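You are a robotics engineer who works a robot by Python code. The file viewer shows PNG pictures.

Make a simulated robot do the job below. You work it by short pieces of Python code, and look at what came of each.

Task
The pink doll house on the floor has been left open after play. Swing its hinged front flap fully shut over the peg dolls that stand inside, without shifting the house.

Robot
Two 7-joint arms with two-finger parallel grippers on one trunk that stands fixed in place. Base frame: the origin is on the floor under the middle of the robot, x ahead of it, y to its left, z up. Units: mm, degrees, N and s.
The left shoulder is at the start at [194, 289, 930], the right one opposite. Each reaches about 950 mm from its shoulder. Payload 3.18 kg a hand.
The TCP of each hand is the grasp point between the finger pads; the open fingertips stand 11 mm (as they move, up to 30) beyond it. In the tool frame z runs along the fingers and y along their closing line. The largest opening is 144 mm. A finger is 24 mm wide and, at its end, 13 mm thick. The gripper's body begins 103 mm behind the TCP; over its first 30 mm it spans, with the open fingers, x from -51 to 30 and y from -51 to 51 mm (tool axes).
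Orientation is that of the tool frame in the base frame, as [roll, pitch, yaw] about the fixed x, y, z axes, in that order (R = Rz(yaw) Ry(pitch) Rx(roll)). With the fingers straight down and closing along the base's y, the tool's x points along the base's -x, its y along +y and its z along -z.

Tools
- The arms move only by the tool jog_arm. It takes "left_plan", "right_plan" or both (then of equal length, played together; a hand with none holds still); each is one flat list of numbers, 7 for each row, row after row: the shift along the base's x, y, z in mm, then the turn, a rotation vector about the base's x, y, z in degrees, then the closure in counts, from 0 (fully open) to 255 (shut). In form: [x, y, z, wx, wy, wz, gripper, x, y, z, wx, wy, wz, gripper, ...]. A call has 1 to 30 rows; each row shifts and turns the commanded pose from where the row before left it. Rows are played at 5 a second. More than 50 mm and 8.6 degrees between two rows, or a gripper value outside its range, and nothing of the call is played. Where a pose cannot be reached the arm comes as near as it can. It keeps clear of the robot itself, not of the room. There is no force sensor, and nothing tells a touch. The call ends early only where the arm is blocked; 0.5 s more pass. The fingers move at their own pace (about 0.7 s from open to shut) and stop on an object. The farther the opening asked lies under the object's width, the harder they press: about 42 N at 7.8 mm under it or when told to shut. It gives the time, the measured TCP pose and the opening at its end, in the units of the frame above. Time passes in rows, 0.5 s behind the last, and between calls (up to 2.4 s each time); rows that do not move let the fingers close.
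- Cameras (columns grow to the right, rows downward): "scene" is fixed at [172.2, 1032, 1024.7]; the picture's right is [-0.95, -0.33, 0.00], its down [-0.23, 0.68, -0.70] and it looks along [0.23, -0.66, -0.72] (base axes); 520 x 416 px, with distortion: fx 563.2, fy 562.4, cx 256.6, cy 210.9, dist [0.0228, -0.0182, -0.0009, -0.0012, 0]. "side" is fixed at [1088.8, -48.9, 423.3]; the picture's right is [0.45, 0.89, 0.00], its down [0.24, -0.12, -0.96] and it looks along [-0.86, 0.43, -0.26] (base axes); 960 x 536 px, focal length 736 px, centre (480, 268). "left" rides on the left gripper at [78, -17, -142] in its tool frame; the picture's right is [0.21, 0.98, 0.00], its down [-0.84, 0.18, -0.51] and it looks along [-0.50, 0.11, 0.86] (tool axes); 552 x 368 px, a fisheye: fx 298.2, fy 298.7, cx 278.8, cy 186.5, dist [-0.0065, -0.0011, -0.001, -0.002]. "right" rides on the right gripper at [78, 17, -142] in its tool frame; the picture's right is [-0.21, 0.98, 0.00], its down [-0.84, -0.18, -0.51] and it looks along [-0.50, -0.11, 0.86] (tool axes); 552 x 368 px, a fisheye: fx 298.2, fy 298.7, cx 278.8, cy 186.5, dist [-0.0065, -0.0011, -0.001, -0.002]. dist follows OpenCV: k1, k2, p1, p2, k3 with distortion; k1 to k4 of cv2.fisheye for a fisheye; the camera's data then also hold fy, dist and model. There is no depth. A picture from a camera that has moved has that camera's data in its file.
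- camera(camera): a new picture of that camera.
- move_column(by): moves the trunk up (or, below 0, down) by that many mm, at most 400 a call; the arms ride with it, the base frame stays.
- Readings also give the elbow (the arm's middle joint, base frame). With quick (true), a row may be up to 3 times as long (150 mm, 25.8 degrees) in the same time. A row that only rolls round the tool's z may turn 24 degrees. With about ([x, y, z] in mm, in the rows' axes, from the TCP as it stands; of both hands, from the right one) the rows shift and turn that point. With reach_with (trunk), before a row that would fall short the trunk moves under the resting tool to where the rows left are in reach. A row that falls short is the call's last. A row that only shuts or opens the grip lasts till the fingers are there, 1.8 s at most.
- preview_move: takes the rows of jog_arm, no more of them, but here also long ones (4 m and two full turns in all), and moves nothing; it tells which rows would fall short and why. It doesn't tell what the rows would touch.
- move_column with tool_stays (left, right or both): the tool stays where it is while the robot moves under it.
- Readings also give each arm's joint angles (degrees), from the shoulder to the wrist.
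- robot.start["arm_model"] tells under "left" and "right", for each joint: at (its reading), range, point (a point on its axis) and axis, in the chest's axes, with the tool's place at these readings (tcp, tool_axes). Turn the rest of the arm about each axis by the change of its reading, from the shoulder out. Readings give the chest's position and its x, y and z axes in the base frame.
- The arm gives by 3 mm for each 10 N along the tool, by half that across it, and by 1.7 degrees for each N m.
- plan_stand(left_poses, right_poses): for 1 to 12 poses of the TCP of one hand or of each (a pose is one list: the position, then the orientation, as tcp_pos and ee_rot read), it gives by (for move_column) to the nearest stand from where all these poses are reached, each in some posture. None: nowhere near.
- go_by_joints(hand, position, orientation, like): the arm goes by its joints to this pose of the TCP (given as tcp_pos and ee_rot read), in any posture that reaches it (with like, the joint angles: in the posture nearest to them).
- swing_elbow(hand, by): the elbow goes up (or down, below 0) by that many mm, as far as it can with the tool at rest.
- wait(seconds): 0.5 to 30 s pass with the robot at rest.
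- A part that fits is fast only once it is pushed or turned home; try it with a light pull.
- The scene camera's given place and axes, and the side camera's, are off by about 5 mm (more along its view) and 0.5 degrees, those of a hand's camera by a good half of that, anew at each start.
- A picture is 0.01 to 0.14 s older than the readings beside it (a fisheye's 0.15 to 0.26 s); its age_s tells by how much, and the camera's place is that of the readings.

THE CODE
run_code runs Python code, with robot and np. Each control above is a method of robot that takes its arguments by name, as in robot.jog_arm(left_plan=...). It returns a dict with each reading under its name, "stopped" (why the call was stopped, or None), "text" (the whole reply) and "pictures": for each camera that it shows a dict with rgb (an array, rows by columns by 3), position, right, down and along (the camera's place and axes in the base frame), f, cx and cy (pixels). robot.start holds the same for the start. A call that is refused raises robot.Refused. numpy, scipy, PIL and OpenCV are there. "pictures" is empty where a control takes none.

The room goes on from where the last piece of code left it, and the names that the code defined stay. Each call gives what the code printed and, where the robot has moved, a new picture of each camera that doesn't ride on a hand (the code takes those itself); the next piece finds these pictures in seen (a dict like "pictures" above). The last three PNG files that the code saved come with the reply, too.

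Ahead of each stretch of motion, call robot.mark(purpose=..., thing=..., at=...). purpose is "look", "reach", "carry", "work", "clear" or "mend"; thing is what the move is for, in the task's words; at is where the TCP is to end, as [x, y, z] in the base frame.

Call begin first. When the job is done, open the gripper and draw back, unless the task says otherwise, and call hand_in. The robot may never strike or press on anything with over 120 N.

Request:
begin()

```text
The code runs in /workdir/runs/start0.
time: 0.0
left_tcp_pos: [302.0, 392.5, 351.4]
left_ee_rot: [-180.0, 0.0, -179.9]
left_width: 144.0
left_joint angles: [-1.1, 29.1, 3.5, 128.5, 51.4, -95.4, 44.1]
left_elbow: [-14.8, 467.6, 689.2]
right_tcp_pos: [567.6, 20.8, 274.6]
right_ee_rot: [-179.9, 0.0, -180.0]
right_width: 143.5
right_joint angles: [80.0, -0.5, -75.6, 62.3, 60.9, -89.9, 89.5]
right_elbow: [407.5, -255.1, 634.4]
trunk travel left (down, up): [-25.0, 344.0]
chest position: [179.8, 0.2, 944.9]
chest axes: [[0.7006, -0.0001, -0.7136], [0.0002, 1.0, 0.0], [0.7136, -0.0001, 0.7006]]
at 0 s; pictures: scene, side
```

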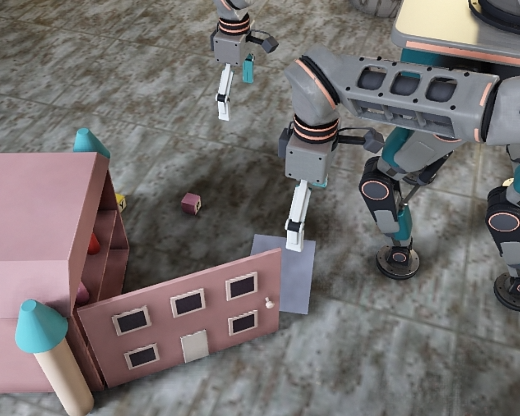

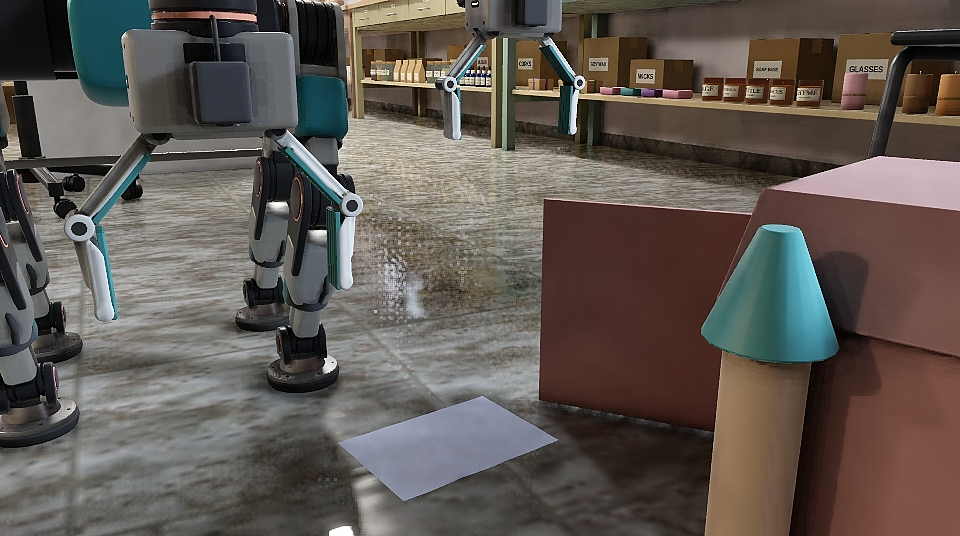

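```python
from PIL import Image
import cv2
P={}
for c in ['scene','side','left','right']:
    r=robot.camera(camera=c)
    P[c]=r['pictures'][c]
    print({k:v for k,v in P[c].items() if k!='rgb'})
Image.fromarray(P['scene']['rgb']).resize((1560,1248),Image.LANCZOS).save('scene.png')
Image.fromarray(P['left']['rgb']).resize((1104,736),Image.LANCZOS).save('left.png')
Image.fromarray(P['right']['rgb']).resize((1104,736),Image.LANCZOS).save('right.png')
print(robot.start.keys()); print(robot.start['arm_model'])
```

```text
{'position': array([ 172.2, 1032. , 1024.7]), 'right': array([-0.9457, -0.3251,  0.    ]), 'down': array([-0.2337,  0.6799, -0.6951]), 'along': array([ 0.2259, -0.6573, -0.7189]), 'f': 563.2, 'cx': 256.6, 'cy': 210.9, 'fy': 562.4, 'dist': array([ 0.0228, -0.0182, -0.0009, -0.0012,  0.    ]), 'model': 'radial', 'age_s': 0.088}
{'position': array([1088.8,  -48.9,  423.3]), 'right': array([0.4502, 0.8929, 0.    ]), 'down': array([ 0.2363, -0.1192, -0.9643]), 'along': array([-0.8611,  0.4342, -0.2647]), 'f': 736.3, 'cx': 480.0, 'cy': 268.0, 'age_s': 0.067}
{'position': array([224.2, 375.1, 492.3]), 'right': array([-0.2096,  0.9778, -0.0017]), 'down': array([0.8428, 0.1815, 0.5067]), 'along': array([ 0.4958,  0.1048, -0.8621]), 'f': 298.2, 'cx': 278.8, 'cy': 186.5, 'fy': 298.7, 'dist': array([-0.0065, -0.0011, -0.001 , -0.002 ]), 'model': 'fisheye', 'age_s': 0.219}
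{'position': array([488.2,  37.2, 415.9]), 'right': array([ 2.079e-01,  9.782e-01, -1.000e-04]), 'down': array([ 0.8436, -0.1793,  0.5062]), 'along': array([ 0.4951, -0.1053, -0.8624]), 'f': 298.2, 'cx': 278.8, 'cy': 186.5, 'fy': 298.7, 'dist': array([-0.0065, -0.0011, -0.001 , -0.002 ]), 'model': 'fisheye', 'age_s': 0.23}
dict_keys(['stopped', 'text', 'time', 'left_tcp_pos', 'left_ee_rot', 'left_width', 'left_joint angles', 'left_elbow', 'right_tcp_pos', 'right_ee_rot', 'right_width', 'right_joint angles', 'right_elbow', 'trunk travel left (down, up)', 'chest position', 'chest axes', 'pictures', 'arm_model'])
{'left': {'at': [-1.13, 29.08, 3.51, 128.46, 51.37, -95.43, 44.15], 'range': [[-66.0, 170.0], [-23.0, 147.0], [-147.0, 147.0], [2.0, 144.0], [-164.0, 164.0], [-164.0, 164.0], [-172.0, 172.0]], 'point': [[20.0, 215.6, 0.0], [20.0, 288.6, 0.0], [18.1, 341.7, -95.4], [45.0, 467.2, -317.7], [149.2, 452.1, -279.7], [330.3, 392.6, -153.7], [369.5, 392.6, -192.2]], 'axis': [[0.0, -1.0, 0.0], [0.9998, 0.0, -0.0197], [0.0172, -0.486, 0.8738], [0.0516, -0.8723, -0.4862], [-0.7926, 0.2604, -0.5513], [-0.7795, -0.6212, -0.08], [-0.7135, -0.0001, 0.7007]], 'slides': [False, False, False, False, False, False, False], 'tcp': [509.4, 392.6, -329.6], 'tool_axes': [[-0.7007, 0.0002, -0.7135], [0.0001, 1.0, 0.0002], [0.7135, 0.0001, -0.7007]]}, 'right': {'at': [80.03, -0.52, -75.59, 62.3, 60.9, -89.88, 89.46], 'range': [[-66.0, 170.0], [-23.0, 147.0], [-147.0, 147.0], [2.0, 144.0], [-164.0, 164.0], [-164.0, 164.0], [-172.0, 172.0]], 'point': [[20.0, -215.6, 0.0], [20.0, -288.6, 0.0], [127.6, -287.6, -18.9], [379.6, -255.0, -55.3], [458.8, -176.2, -48.9], [570.4, 20.7, -17.4], [609.6, 20.7, -55.9]], 'axis': [[0.0, -1.0, 0.0], [-0.1732, 0.0, -0.9849], [0.9849, 0.0091, -0.1731], [0.1699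, -0.2488, 0.9535], [0.4882, 0.8618, 0.1378], [0.9634, -0.0083, 0.2679], [0.7139, -0.0004, -0.7003]], 'slides': [False, False, False, False, False, False, False], 'tcp': [749.6, 20.6, -193.2], 'tool_axes': [[-0.7003, -0.0002, -0.7139], [0.0001, 1.0, -0.0004], [0.7139, -0.0004, -0.7003]]}}
at 0 s; pictures: scene.png, left.png, right.png
```

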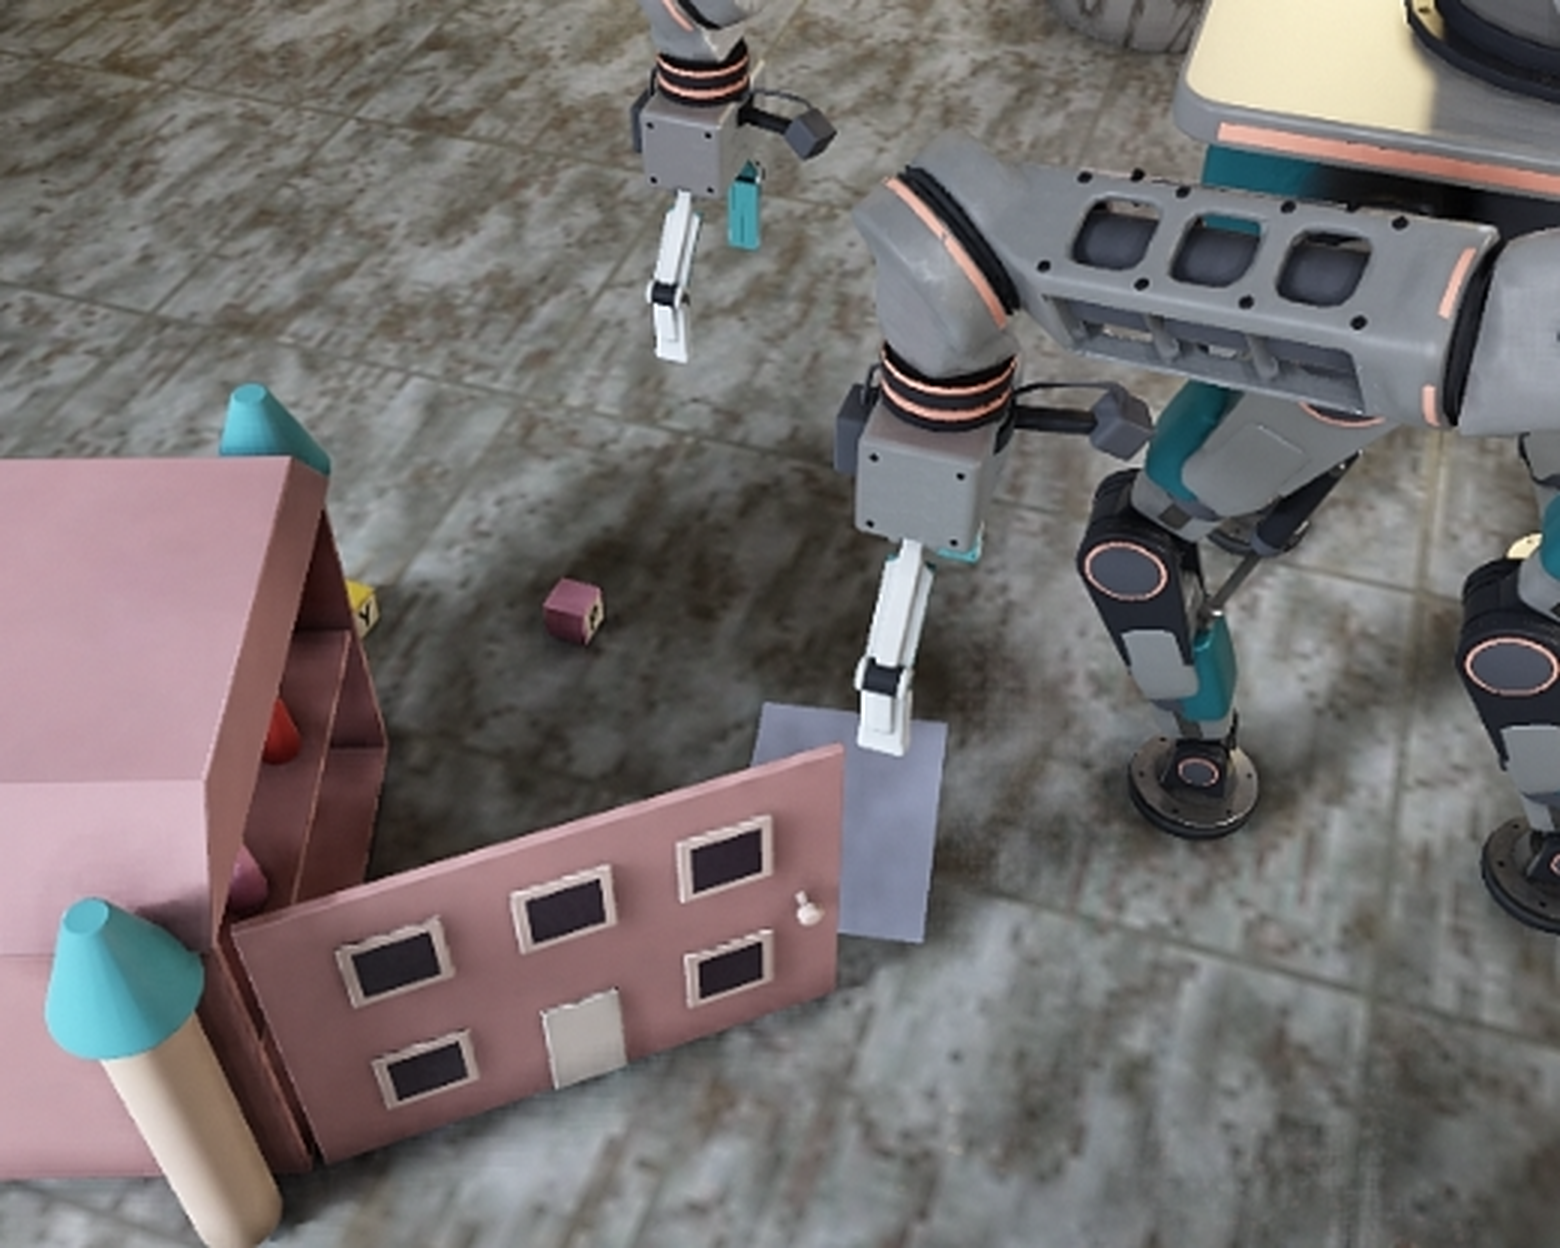

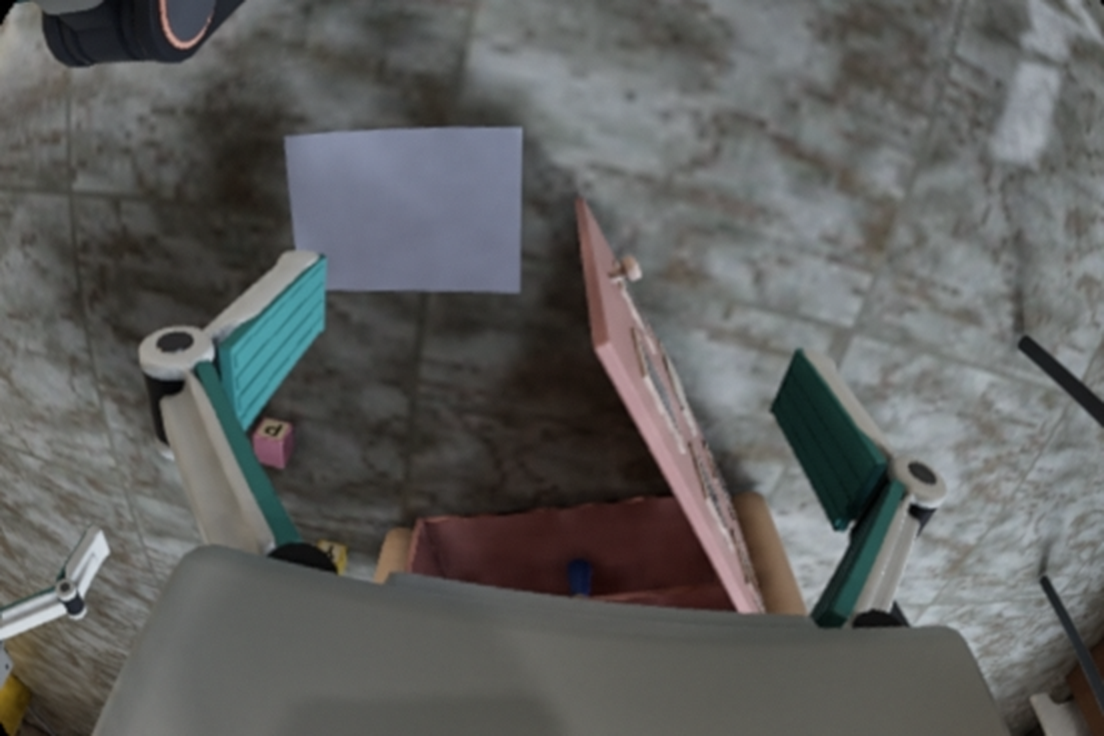

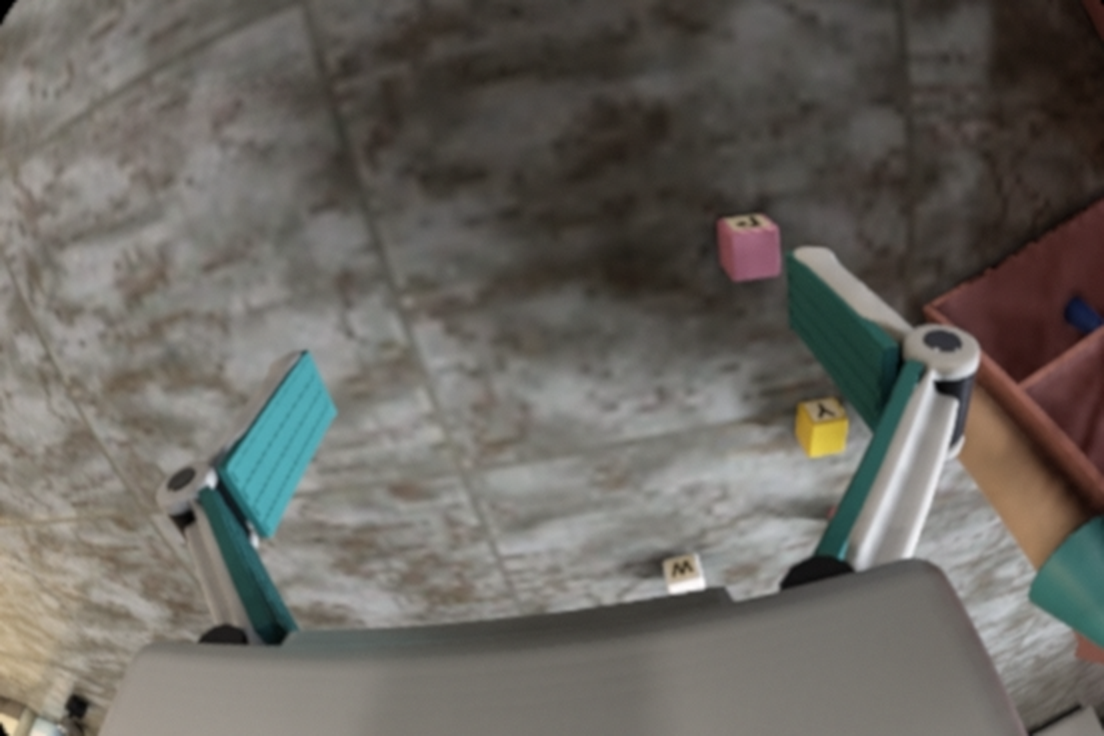

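```python
def ray(c,u,v):
    K=np.array([[c['f'],0,c['cx']],[0,c.get('fy',c['f']),c['cy']],[0,0,1]])
    p=np.array([[[u,v]]],float)
    m=c.get('model')
    if m=='fisheye': x,y=cv2.fisheye.undistortPoints(p,K,np.array(c['dist']))[0,0]
    elif m=='radial': x,y=cv2.undistortPoints(p,K,np.array(c['dist']))[0,0]
    else: x,y=(u-c['cx'])/c['f'],(v-c['cy'])/c['f']
    d=x*np.array(c['right'])+y*np.array(c['down'])+np.array(c['along'])
    return np.array(c['position'],float),d/np.linalg.norm(d)
def atz(c,u,v,z=0):
    o,d=ray(c,u,v); return o+d*(z-o[2])/d[2]
def tri(*obs):
    A=np.zeros((3,3));b=np.zeros(3);R=[ray(*o) for o in obs]
    for o,d in R:
        M=np.eye(3)-np.outer(d,d);A+=M;b+=M@o
    p=np.linalg.solve(A,b)
    return p.round(1),[round(float(np.linalg.norm(np.cross(p-o,d))),1) for o,d in R]
def proj(c,p):
    q=np.atleast_2d(np.array(p,float))-c['position']
    X=np.stack([q@c['right'],q@c['down'],q@c['along']],1)
    K=np.array([[c['f'],0,c['cx']],[0,c.get('fy',c['f']),c['cy']],[0,0,1]])
    m=c.get('model')
    if m=='fisheye': return cv2.fisheye.projectPoints(X[None],np.zeros(3),np.zeros(3),K,np.array(c['dist']))[0][0]
    return cv2.projectPoints(X,np.zeros(3),np.zeros(3),K,np.array(c['dist']) if m else np.zeros(5))[0][:,0]
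from PIL import ImageDraw
def crop(c,box,s,name,gain=1.0,step=20):
    im=Image.fromarray(np.clip((c['rgb']/255.)**(1/gain)*255,0,255).astype(np.uint8)).crop(box)
    im=im.resize((im.width*s,im.height*s),Image.BICUBIC)
    d=ImageDraw.Draw(im)
    for u in range((box[0]//step+1)*step,box[2],step):
        x=(u-box[0]+.5)*s; d.line([x,0,x,8],fill='yellow'); d.text((x+2,8),str(u),fill='yellow')
    for v in range((box[1]//step+1)*step,box[3],step):
        y=(v-box[1]+.5)*s; d.line([0,y,8,y],fill='yellow'); d.text((10,y-5),str(v),fill='yellow')
    im.save(name)
crop(P['scene'],(0,110,320,416),4,'a.png',1.3)
crop(P['side'],(500,140,960,536),3,'b.png',1.3)
crop(P['left'],(170,50,420,320),4,'c.png',1.3)
```

```text
at 0 s; pictures: a.png, b.png, c.png
```

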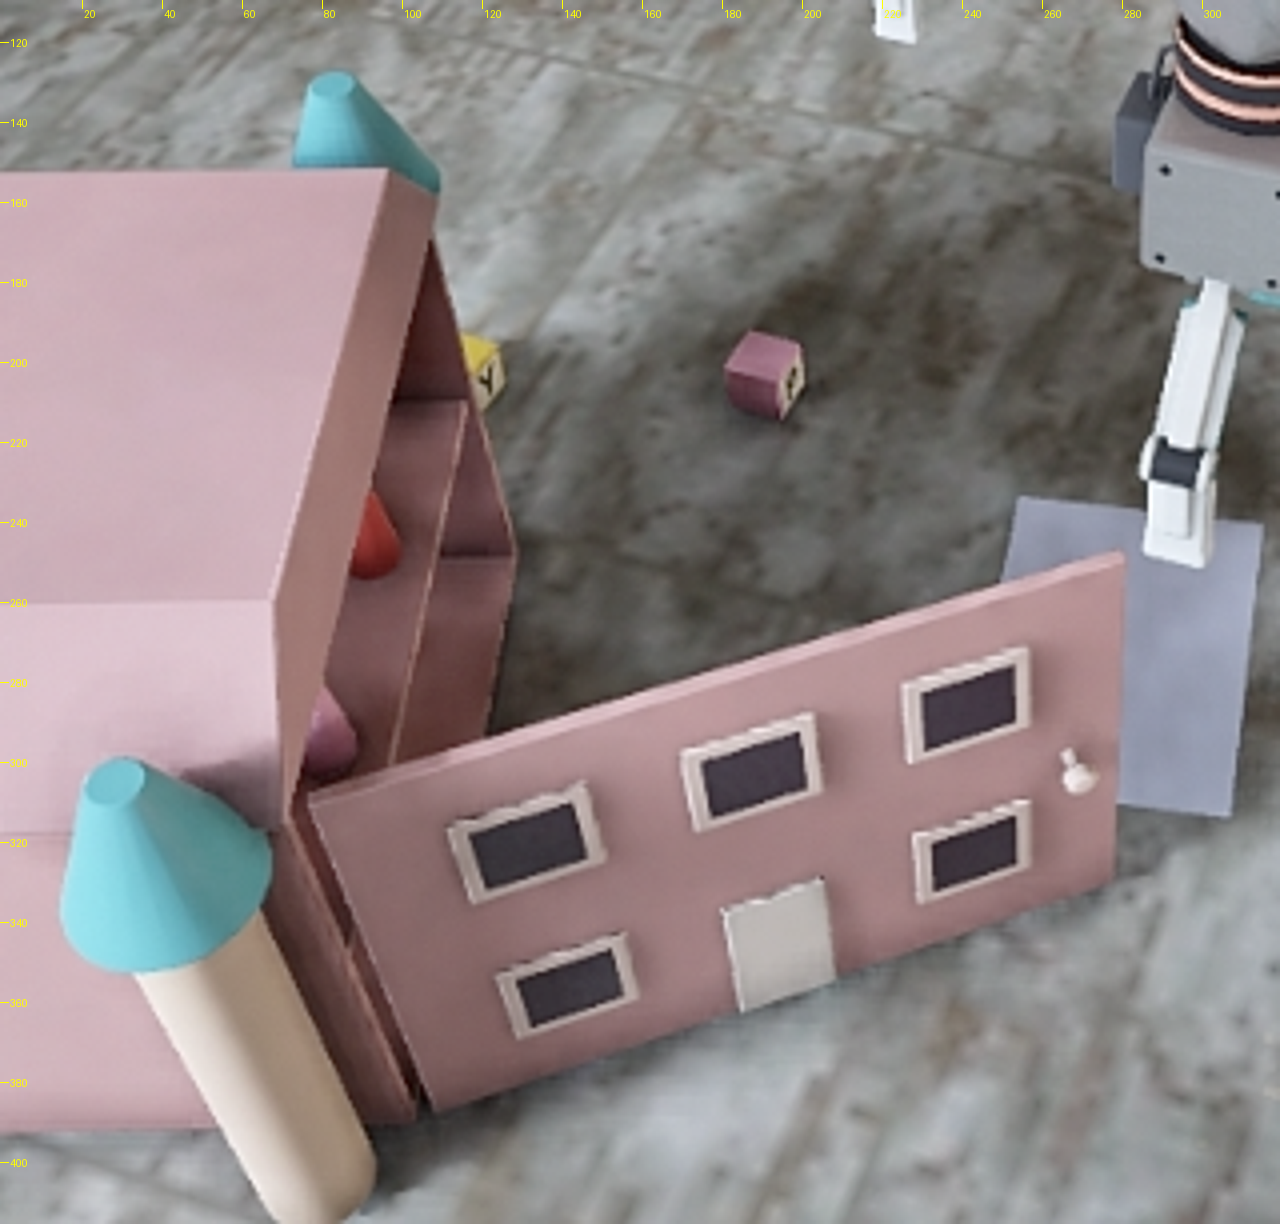

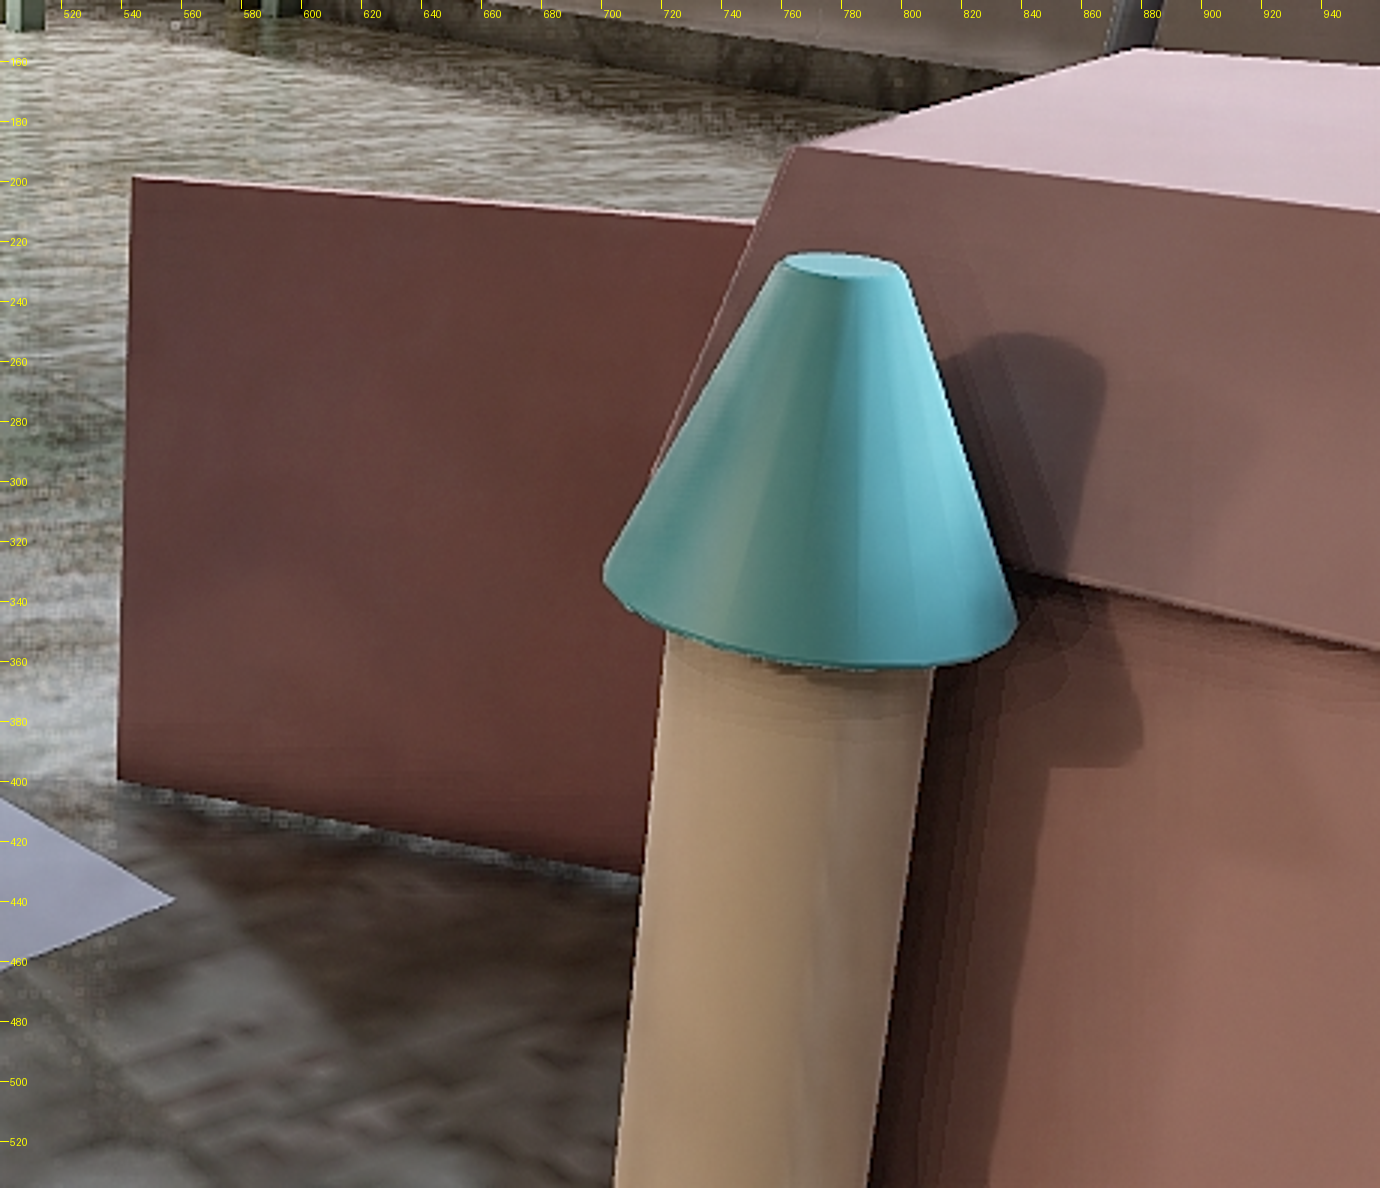

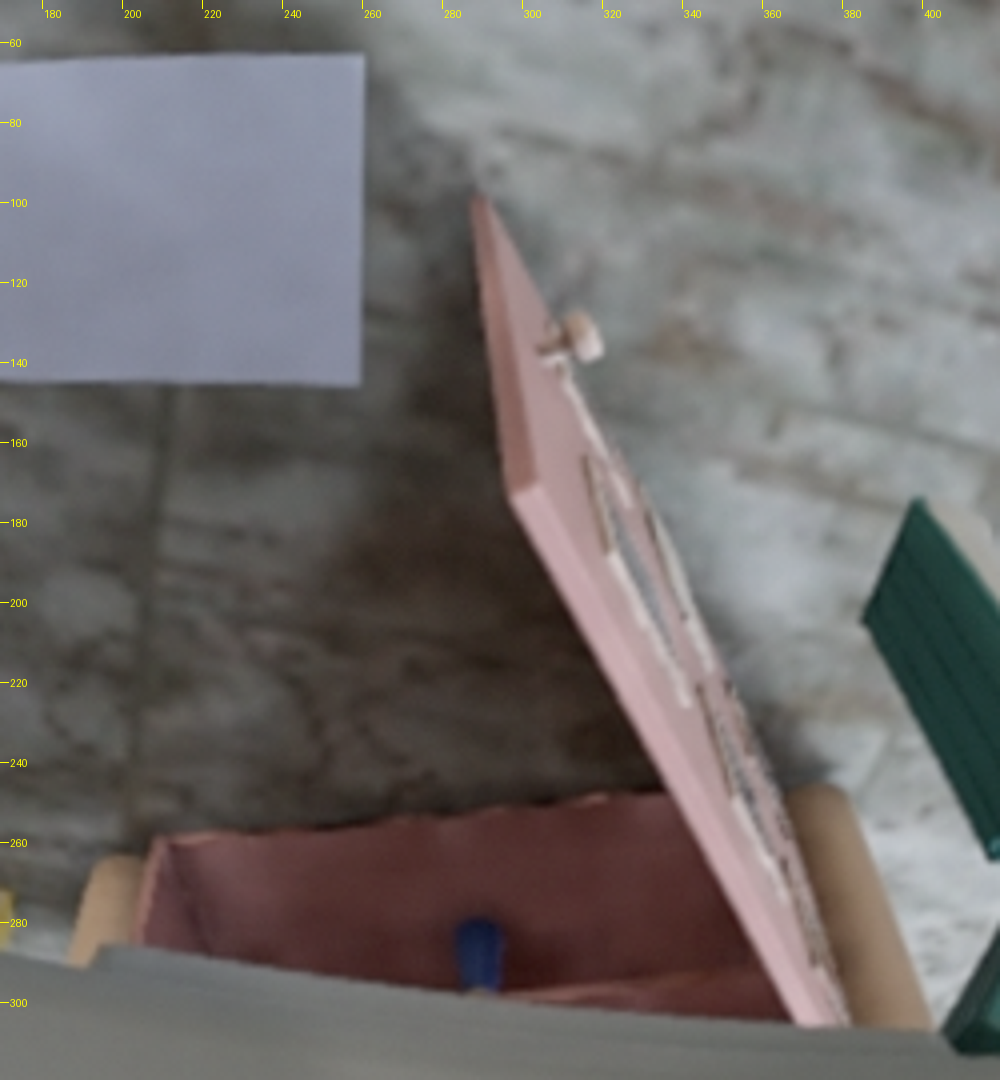

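```python
S,D,L,R=P['scene'],P['side'],P['left'],P['right']
sc=lambda x,y:(S,x/4-.5,y/4-.5+110)
sd=lambda x,y:(D,x/3-.5+500,y/3-.5+140)
lf=lambda x,y:(L,x/4-.5+170,y/4-.5+50)
print('top free inner',tri(sc(1119,550),sd(133,179),lf(510,495)))
print('top free outer',tri(sc(1124,562),lf(540,484)))
print('bot free inner',tri(sd(118,778),lf(472,200)))
print('bot free outer',tri(sc(1114,876),lf(488,196)))
print('knob',tri(sc(1079,778),lf(585,336)))
print('paper', tri(sc(1230,815),lf(364,55),(D,483,396)), atz(*sc(1230,815)),atz(*lf(364,55)),atz(D,483,396))
print('paper2', tri(lf(360,385),(D,558,439)),atz(*lf(360,385)),atz(D,558,439))
print('house far bottom',tri(sc(517,553),lf(157,838),(R,924/2,308/2)),atz(*sc(517,553)),atz(*lf(157,838)),atz(R,924/2,308/2))
print('house near bottom',atz(*sc(416,1120)))
for z in (5,8,10):print('flap hinge bottom outer',z,atz(*sc(436,1112),z))
for z in (230,240,250):print('flap hinge top outer',z,atz(*sc(312,805),z),atz(*sc(308,794),z))
print('roof',tri(sc(388,169),sd(796,147)),tri(sc(272,600),sd(1137,48)))
print('cone far',tri(sc(331,86),sd(840,265)))
print('pink block',tri(sc(765,350),(R,752/2,255/2)))
print('L finger',proj(S,[302,392.5+72+7,340]),proj(D,[302,392.5+72+7,340]),proj(D,[302,392.5-72-7,340]))
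```

```text
top free inner (array([340.3, 414.1, 268.8]), [3.3, 0.5, 3.3])
top free outer (array([336. , 419.6, 269.4]), [3.2, 3.2])
bot free inner (array([338.2, 414.2,   5.5]), [0.9, 0.9])
bot free outer (array([334.1, 418.1,  18.3]), [2.3, 2.3])
knob (array([345.1, 447. , 139.4]), [3.3, 3.3])
paper (array([289.9, 356.3,   3.5]), [3.6, 3.1, 2.5]) [291.87373019 349.95969218   0.        ] [287.55519073 357.53192046   0.        ] [2.87713688e+02 3.59498153e+02 5.68434189e-14]
paper2 (array([4.323e+02, 3.841e+02, 4.000e-01]), [0.6, 0.6]) [432.18040532 383.58916693   0.        ] [431.71500598 385.1892149    0.        ]
house far bottom (array([734.3, 314. ,   1.3]), [6.1, 2.1, 5.0]) [741.74196939 309.28238123   0.        ] [7.34105458e+02 3.15786226e+02 5.68434189e-14] [7.29192594e+02 3.12547059e+02 5.68434189e-14]
house near bottom [617.33079291 645.65115925   0.        ]
flap hinge bottom outer 5 [608.1394479  640.82013539   5.        ]
flap hinge bottom outer 8 [606.85689583 641.97100289   8.        ]
flap hinge bottom outer 10 [606.00186112 642.7382479   10.        ]
flap hinge top outer 230 [629.15749931 622.50109831 230.        ] [633.66996863 618.25029863 230.        ]
flap hinge top outer 240 [623.4074364  627.65397237 240.        ] [627.86312367 623.45666205 240.        ]
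flap hinge top outer 250 [617.65737349 632.80684643 250.        ] [622.05627871 628.66302548 250.        ]
roof (array([721.5, 358.6, 340.7]), [0.7, 0.7]) (array([631.8, 602.8, 341.2]), [1.5, 1.5])
cone far (array([787.8, 301.5, 330.9]), [0.1, 0.1])
pink block (array([645.7, 141.8,  40.9]), [5.6, 5.6])
L finger [[294.22311465 251.66238663]] [[567.86698966 134.64450533]] [[453.681043   140.15088725]]
at 0 s; pictures: none, as the robot has not moved
```

```python
from scipy.spatial.transform import Rotation as Rot
H=np.array([607.,642.,0]); 
def dvec(a): a=np.radians(a); return np.array([np.cos(a),np.sin(a),0])
def nin(a): return dvec(a+90)   # push direction
a0=np.degrees(np.arctan2(419-H[1],336-H[0])); print(a0)
def onflap(c,u,v,a=None,off=0):
    a=a0 if a is None else a
    o,d=ray(c,u,v); n=nin(a); t=((H-off*n-o)@n)/(d@n); p=o+t*d
    return np.round([(p-H)@dvec(a),p[2]],1)
for nm,xy in dict(tl=(903,685),tr=(1027,648),br=(1031,724),corner=(1124,562),bot=(1114,876),knobbase=(1066,752),ht=(312,805)).items(): print(nm,onflap(*sc(*xy)))
R0=Rot.from_euler('xyz',[180,0,180],degrees=True)
TILT=25
def ori(head,t=TILT): return Rot.from_euler('z',head,degrees=True)*Rot.from_euler('y',-t,degrees=True)*R0
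print(ori(0).as_matrix().round(2))
def pose(a,gap=0,r=322,z=243,head=None):
    Rr=ori(a+90 if head is None else head); M=Rr.as_matrix()
    c=H+r*dvec(a)-gap*nin(a)+[0,0,z]
    return c-M@np.array([-12,0,30.]),Rr
def rows(p0,R0_,poses,g):
    out=[];p=np.array(p0,float);Rr=R0_
    for i,(q,Q) in enumerate(poses):
        out+=list(q-p)+list((Q*Rr.inv()).as_rotvec(degrees=True))+[g[i] if hasattr(g,'__len__') else g];p=q;Rr=Q
    return [float(x) for x in out]
st=robot.start
p0=np.array(st['left_tcp_pos']);Q0=Rot.from_euler('xyz',st['left_ee_rot'],degrees=True)
ps=[pose(a0,25)]+[pose(a) for a in np.linspace(a0,-70,8)]
for p,Q in ps: print(p.round(1),Q.as_euler('xyz',degrees=True).round(1))
print(robot.preview_move(left_plan=rows(p0,Q0,ps,255))['text'])
```

```text
-140.54977942321875
tl [245.2 232.5]
tr [303.  232.7]
br [304.9 175. ]
corner [348.  273.1]
bot [350.8  20.7]
knobbase [322.7 144.1]
ht [ -0.3 268.2]
[[-0.91  0.    0.42]
 [ 0.    1.    0.  ]
 [-0.42  0.   -0.91]]
[327.5 474.9 265.1] [180.   25.  129.5]
[343.4 455.6 265.1] [180.   25.  129.5]
[380.1 412.3 265.1] [180.   25.  139.5]
[423.8 376.2 265.1] [180.   25.  149.6]
[473.1 348.2 265.1] [180.   25.  159.7]
[526.6 329.3 265.1] [180.   25.  169.8]
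[582.6 320.1 265.1] [180.   25.  179.8]
[639.3 320.8 265.1] [-180.    25.  -170.1]
[695.  331.4 265.1] [-180.   25. -160.]
every row is in reach
at 0 s; pictures: scene, side
```

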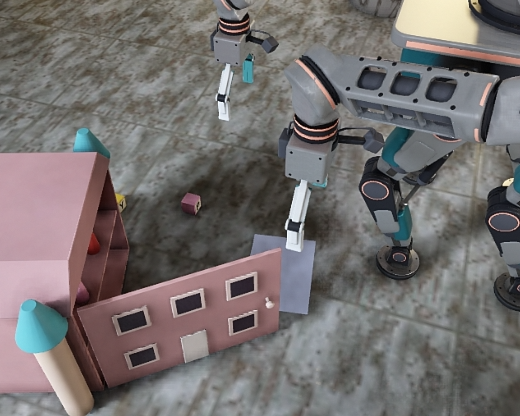

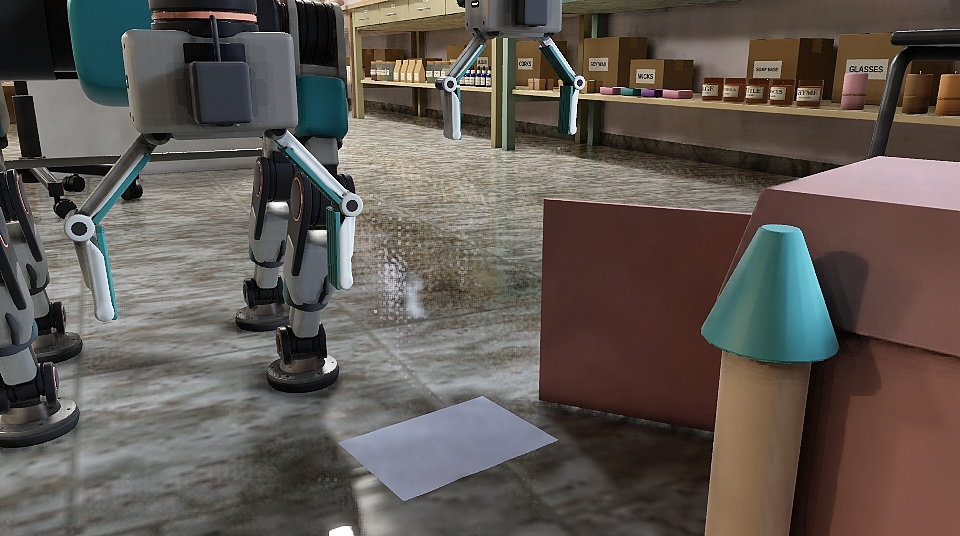

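```python
from scipy.spatial.transform import Slerp
RAD,ZC=326,240
p1,Q1=pose(a0,24,RAD,ZC)
N=10
sl=Slerp([0,1],Rot.concatenate([Q0,Q1]))
c1=np.array([p1[0]-8,p1[1]+6,p0[2]+5])
ps=[]
for i in range(1,N+1):
    u=i/N; s=0.5*u+0.5*(3*u*u-2*u**3)
    p=(1-s)**2*p0+2*s*(1-s)*c1+s*s*p1
    ps.append((p,sl(s)))
    tip=p+sl(s).as_matrix()@[-12,0,30]
    print(p.round(0),'tip gap',round(-(tip-H)@nin(a0)),'z',round(tip[2]))
pl=rows(p0,Q0,ps,255)
print(np.linalg.norm(np.reshape(pl,(-1,7))[:,3:6],axis=1).max())
pv=robot.preview_move(left_plan=pl);print(pv['text'])
if 'every row is in reach' in pv['text']:
    robot.mark(purpose='reach',thing="doll house's front flap",at=[float(x) for x in p1])
    r=robot.jog_arm(left_plan=pl);print(r['text'])
    cur=(p1,Q1)
    L1=robot.camera(camera='left')['pictures']['left']
    crop(L1,(0,0,552,368),2,'a.png',1.2,40)
```

```text
[304. 403. 352.] tip gap -1 z 322
[306. 416. 351.] tip gap 6 z 321
[309. 430. 347.] tip gap 13 z 319
[312. 444. 341.] tip gap 19 z 313
[315. 455. 332.] tip gap 24 z 305
[318. 463. 319.] tip gap 27 z 293
[320. 469. 304.] tip gap 28 z 280
[322. 471. 288.] tip gap 27 z 265
[324. 472. 274.] tip gap 26 z 251
[325. 472. 262.] tip gap 24 z 240
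6.9584155837183355
every row is in reach
time: 2.6
left_tcp_pos: [325.0, 471.5, 261.2]
left_ee_rot: [-179.8, 25.1, 129.3]
left_width: 0.2
left_joint angles: [-1.6, 51.0, -4.9, 94.7, 88.0, -32.6, -62.4]
left_elbow: [44.2, 570.0, 749.1]
right_tcp_pos: [567.6, 20.9, 274.8]
right_ee_rot: [-179.9, 0.0, -180.0]
right_width: 143.5
right_joint angles: [79.9, -0.6, -75.6, 62.1, 60.9, -89.7, 89.3]
right_elbow: [405.8, -257.8, 637.2]
left joints allow a turn about the tool's z of: [110.0, -230.0]
trunk travel left (down, up): [-25.0, 344.0]
chest position: [179.3, 0.3, 944.4]
chest axes: [[0.7023, 0.0, -0.7119], [0.0, 1.0, 0.0], [0.7119, 0.0, 0.7023]]
at 3 s; pictures: scene, side, a.png
```

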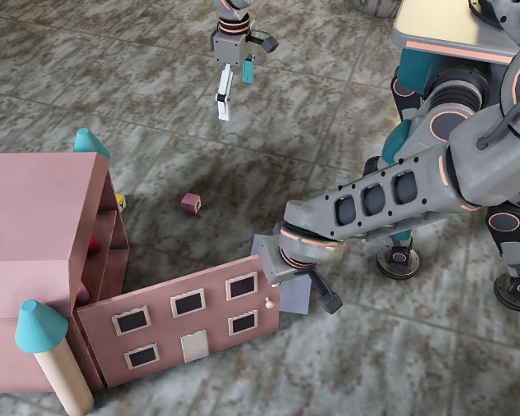

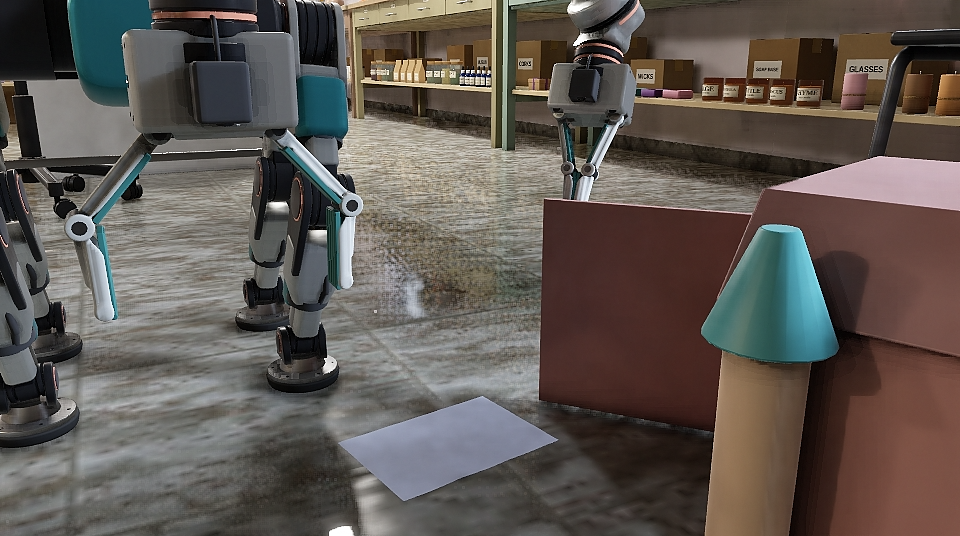

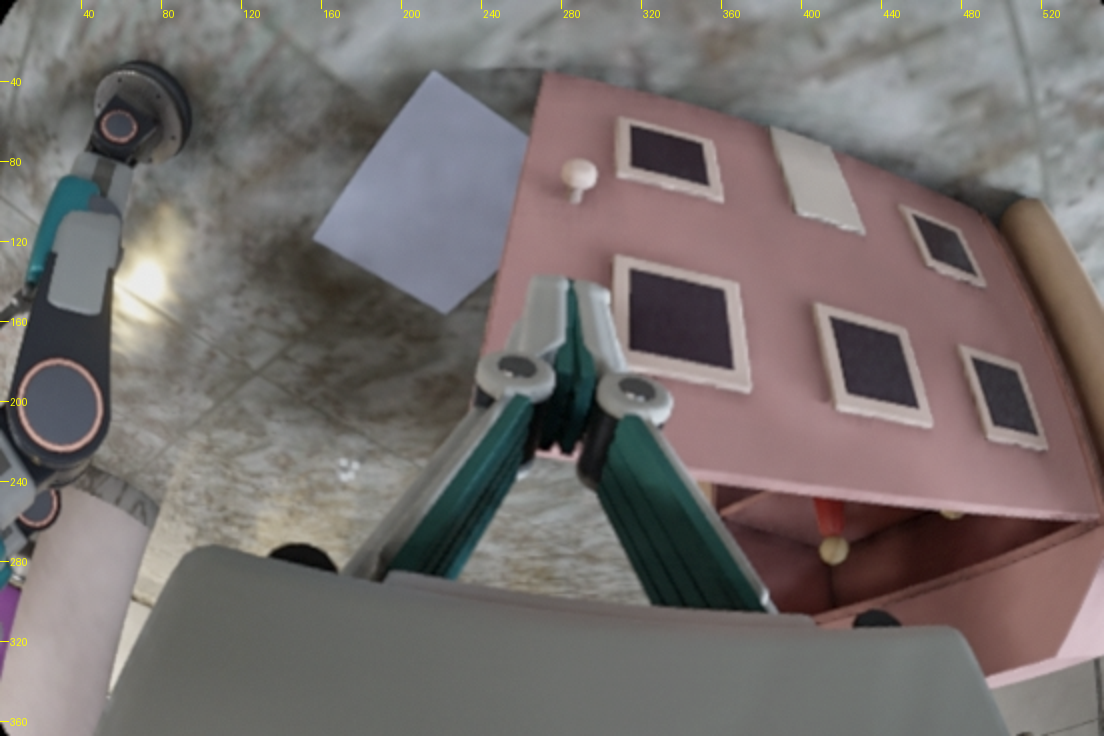

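```python
def tcp(r,h='left'): return np.array(r[h+'_tcp_pos']),Rot.from_euler('xyz',r[h+'_ee_rot'],degrees=True)
pm,Qm=tcp(r)
for zz in (20,25,30): print(zz,proj(L1,[pm+Qm.apply([12,y,zz]) for y in (-13,0,13)]).round(1).tolist())
l1=lambda x,y:(L1,x/2-.5,y/2-.5)
print('knob',tri(lf(585,336),l1(579,174)))
print('bot free outer',tri(lf(488,196),l1(543,72)),tri(lf(488,196),l1(543,72),sc(1114,876)))
print('paper',atz(*l1(434,70)),atz(*l1(313,238)),atz(*l1(445,314)))
print('hinge top',tri(sc(312,805),l1(1098,517)),atz(*l1(1098,517),269))
for nm,xy in dict(tl=(750,392),br=(614,255),bot=(543,72),ht=(1098,517),top=(800,488)).items(): print(nm,onflap(*l1(*xy)))
crop(L1,(220,20,400,260),5,'a.png',1.2,20)
crop(L1,(340,80,552,368),4,'b.png',1.3,20)
crop(R,(380,60,552,368),4,'c.png',1.3,20)
```

```text
20 [[261.5, 141.5], [283.0, 145.7], [304.3, 150.0]]
25 [[261.9, 138.5], [282.9, 142.6], [303.7, 146.8]]
30 [[262.3, 135.6], [282.8, 139.6], [303.1, 143.7]]
knob (array([345.8, 449.4, 131.5]), [1.5, 1.5])
bot free outer (array([334.8, 419.5,   5.4]), [0.1, 0.1]) (array([334.1, 419.2,  14.4]), [1.5, 3.9, 4.3])
paper [288.79021214 362.43517282   0.        ] [322.58062501 156.50839431   0.        ] [466.76912432 179.46321557   0.        ]
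hinge top (array([608.1, 642.4, 264.4]), [2.0, 2.0]) [584.6461444  639.02208913 269.        ]
tl [241.5 224.1]
br [301.1 163.6]
bot [351.5   3.3]
ht [ -3.8 262.7]
top [222.8 264.2]
at 3 s; pictures: a.png, b.png, c.png
```

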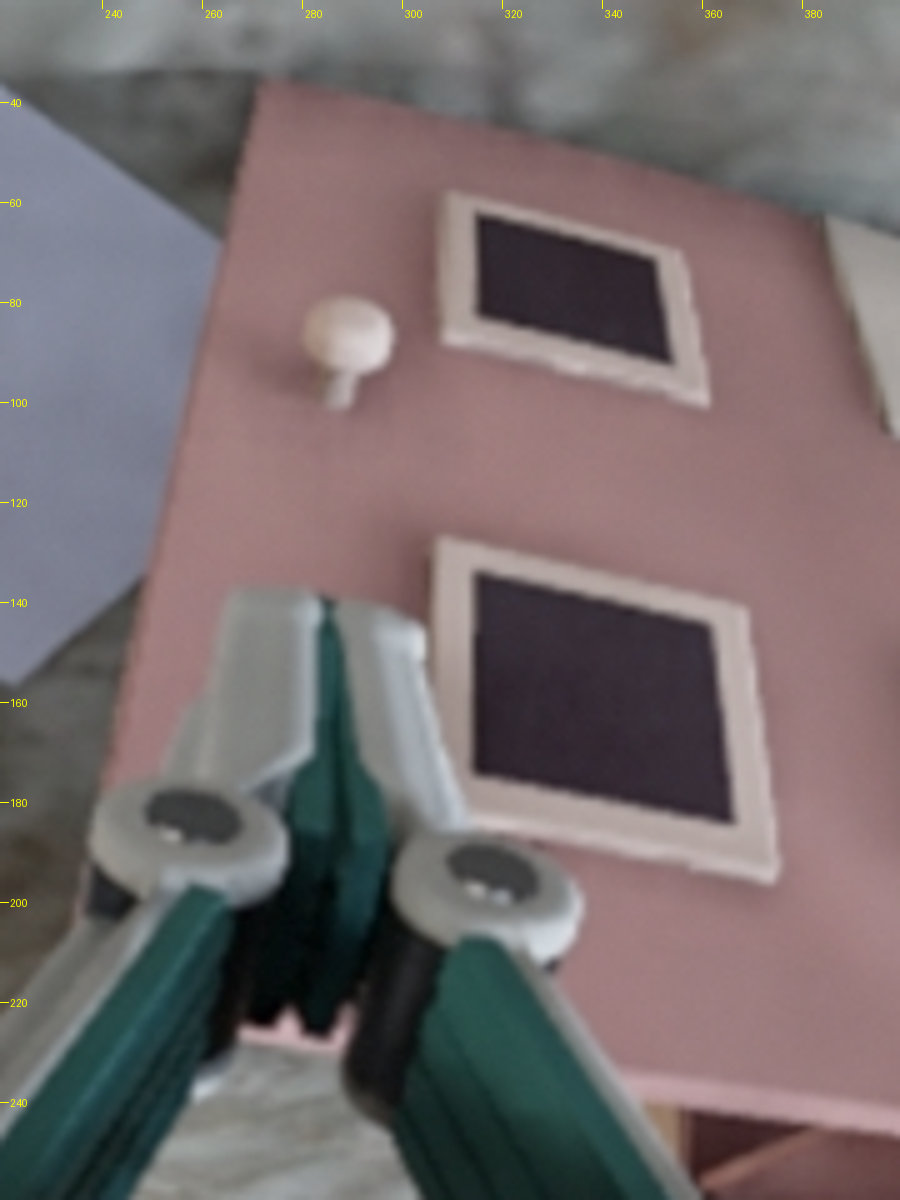

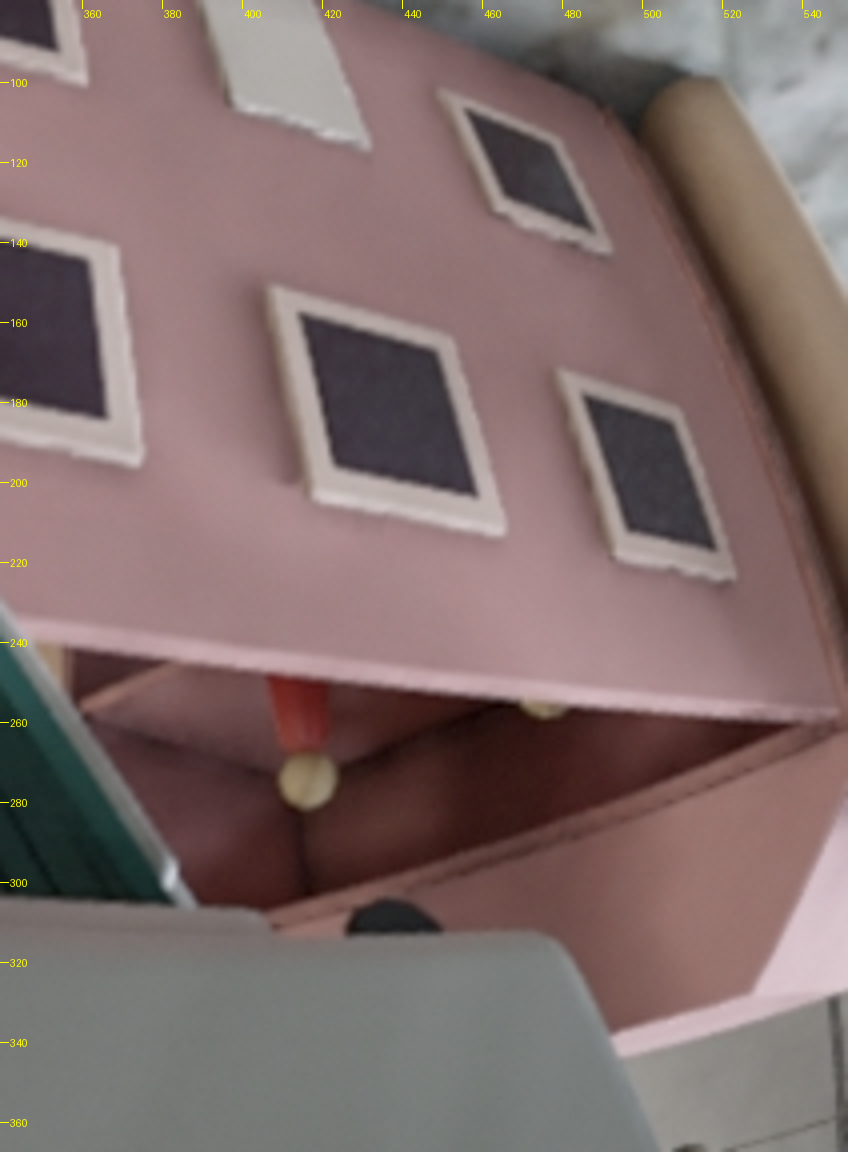

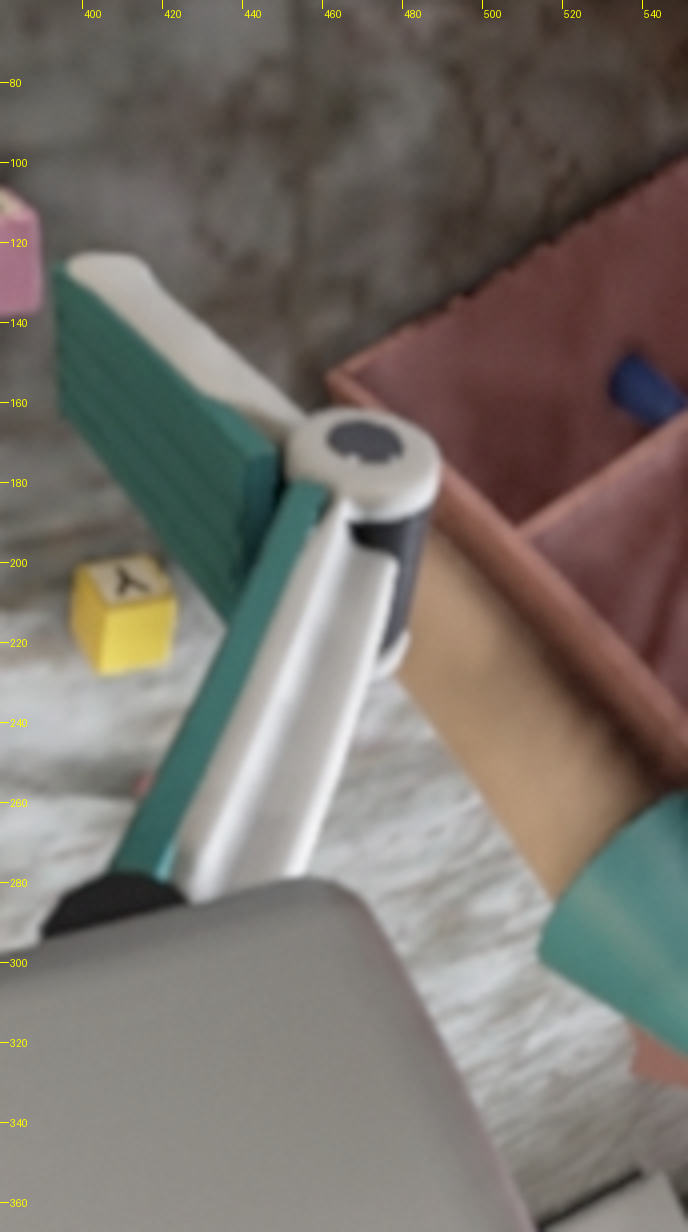

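```python
ps=[pose(a0,g,RAD,ZC) for g in (15,6)]
steps=np.array([0.6,1.8,2.4]+[3.2]*17+[2.8,2.2,1.6,1.0,0.6]); aE=-75.0
steps*= (aE-a0)/steps.sum()
ps+=[pose(a,0,RAD,ZC) for a in a0+np.cumsum(steps)]
pl=rows(*cur,ps,255)
pv=robot.preview_move(left_plan=pl);print(len(ps),pv['text'])
if 'every row is in reach' in pv['text']:
    robot.mark(purpose='work',thing="doll house's front flap",at=[float(x) for x in ps[-1][0]])
    r=robot.jog_arm(left_plan=pl);print(r['text'],ps[-1][0])
    cur=ps[-1]
    L2=robot.camera(camera='left')['pictures']['left'];R2=robot.camera(camera='right')['pictures']['right'];S2=robot.camera(camera='scene')['pictures']['scene']
    crop(L2,(0,0,552,368),2,'a.png',1.2,40)
    crop(R2,(380,60,552,368),4,'b.png',1.3,20)
    crop(S2,(0,110,240,416),4,'c.png',1.3)
```

```text
27 every row is in reach
time: 8.6
left_tcp_pos: [667.6, 321.4, 259.7]
left_ee_rot: [179.8, 25.1, -165.2]
left_width: 0.2
left_joint angles: [47.4, 0.5, 0.2, 79.6, 11.5, -67.4, 35.7]
left_elbow: [239.2, 291.9, 571.3]
right_tcp_pos: [567.5, 20.9, 274.6]
right_ee_rot: [-179.9, 0.0, -180.0]
right_width: 143.5
right_joint angles: [80.0, -0.5, -75.6, 62.3, 60.9, -89.8, 89.4]
right_elbow: [407.6, -257.0, 636.2]
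left joints allow a turn about the tool's z of: [310.0, 0.0]
trunk travel left (down, up): [-25.0, 344.0]
chest position: [179.5, 0.3, 944.0]
chest axes: [[0.7011, 0.0, -0.7131], [0.0, 1.0, 0.0], [0.7131, 0.0, 0.7011]] [668.62335872 321.01189439 262.11781447]
at 9 s; pictures: scene, side, a.png, b.png, c.png
```

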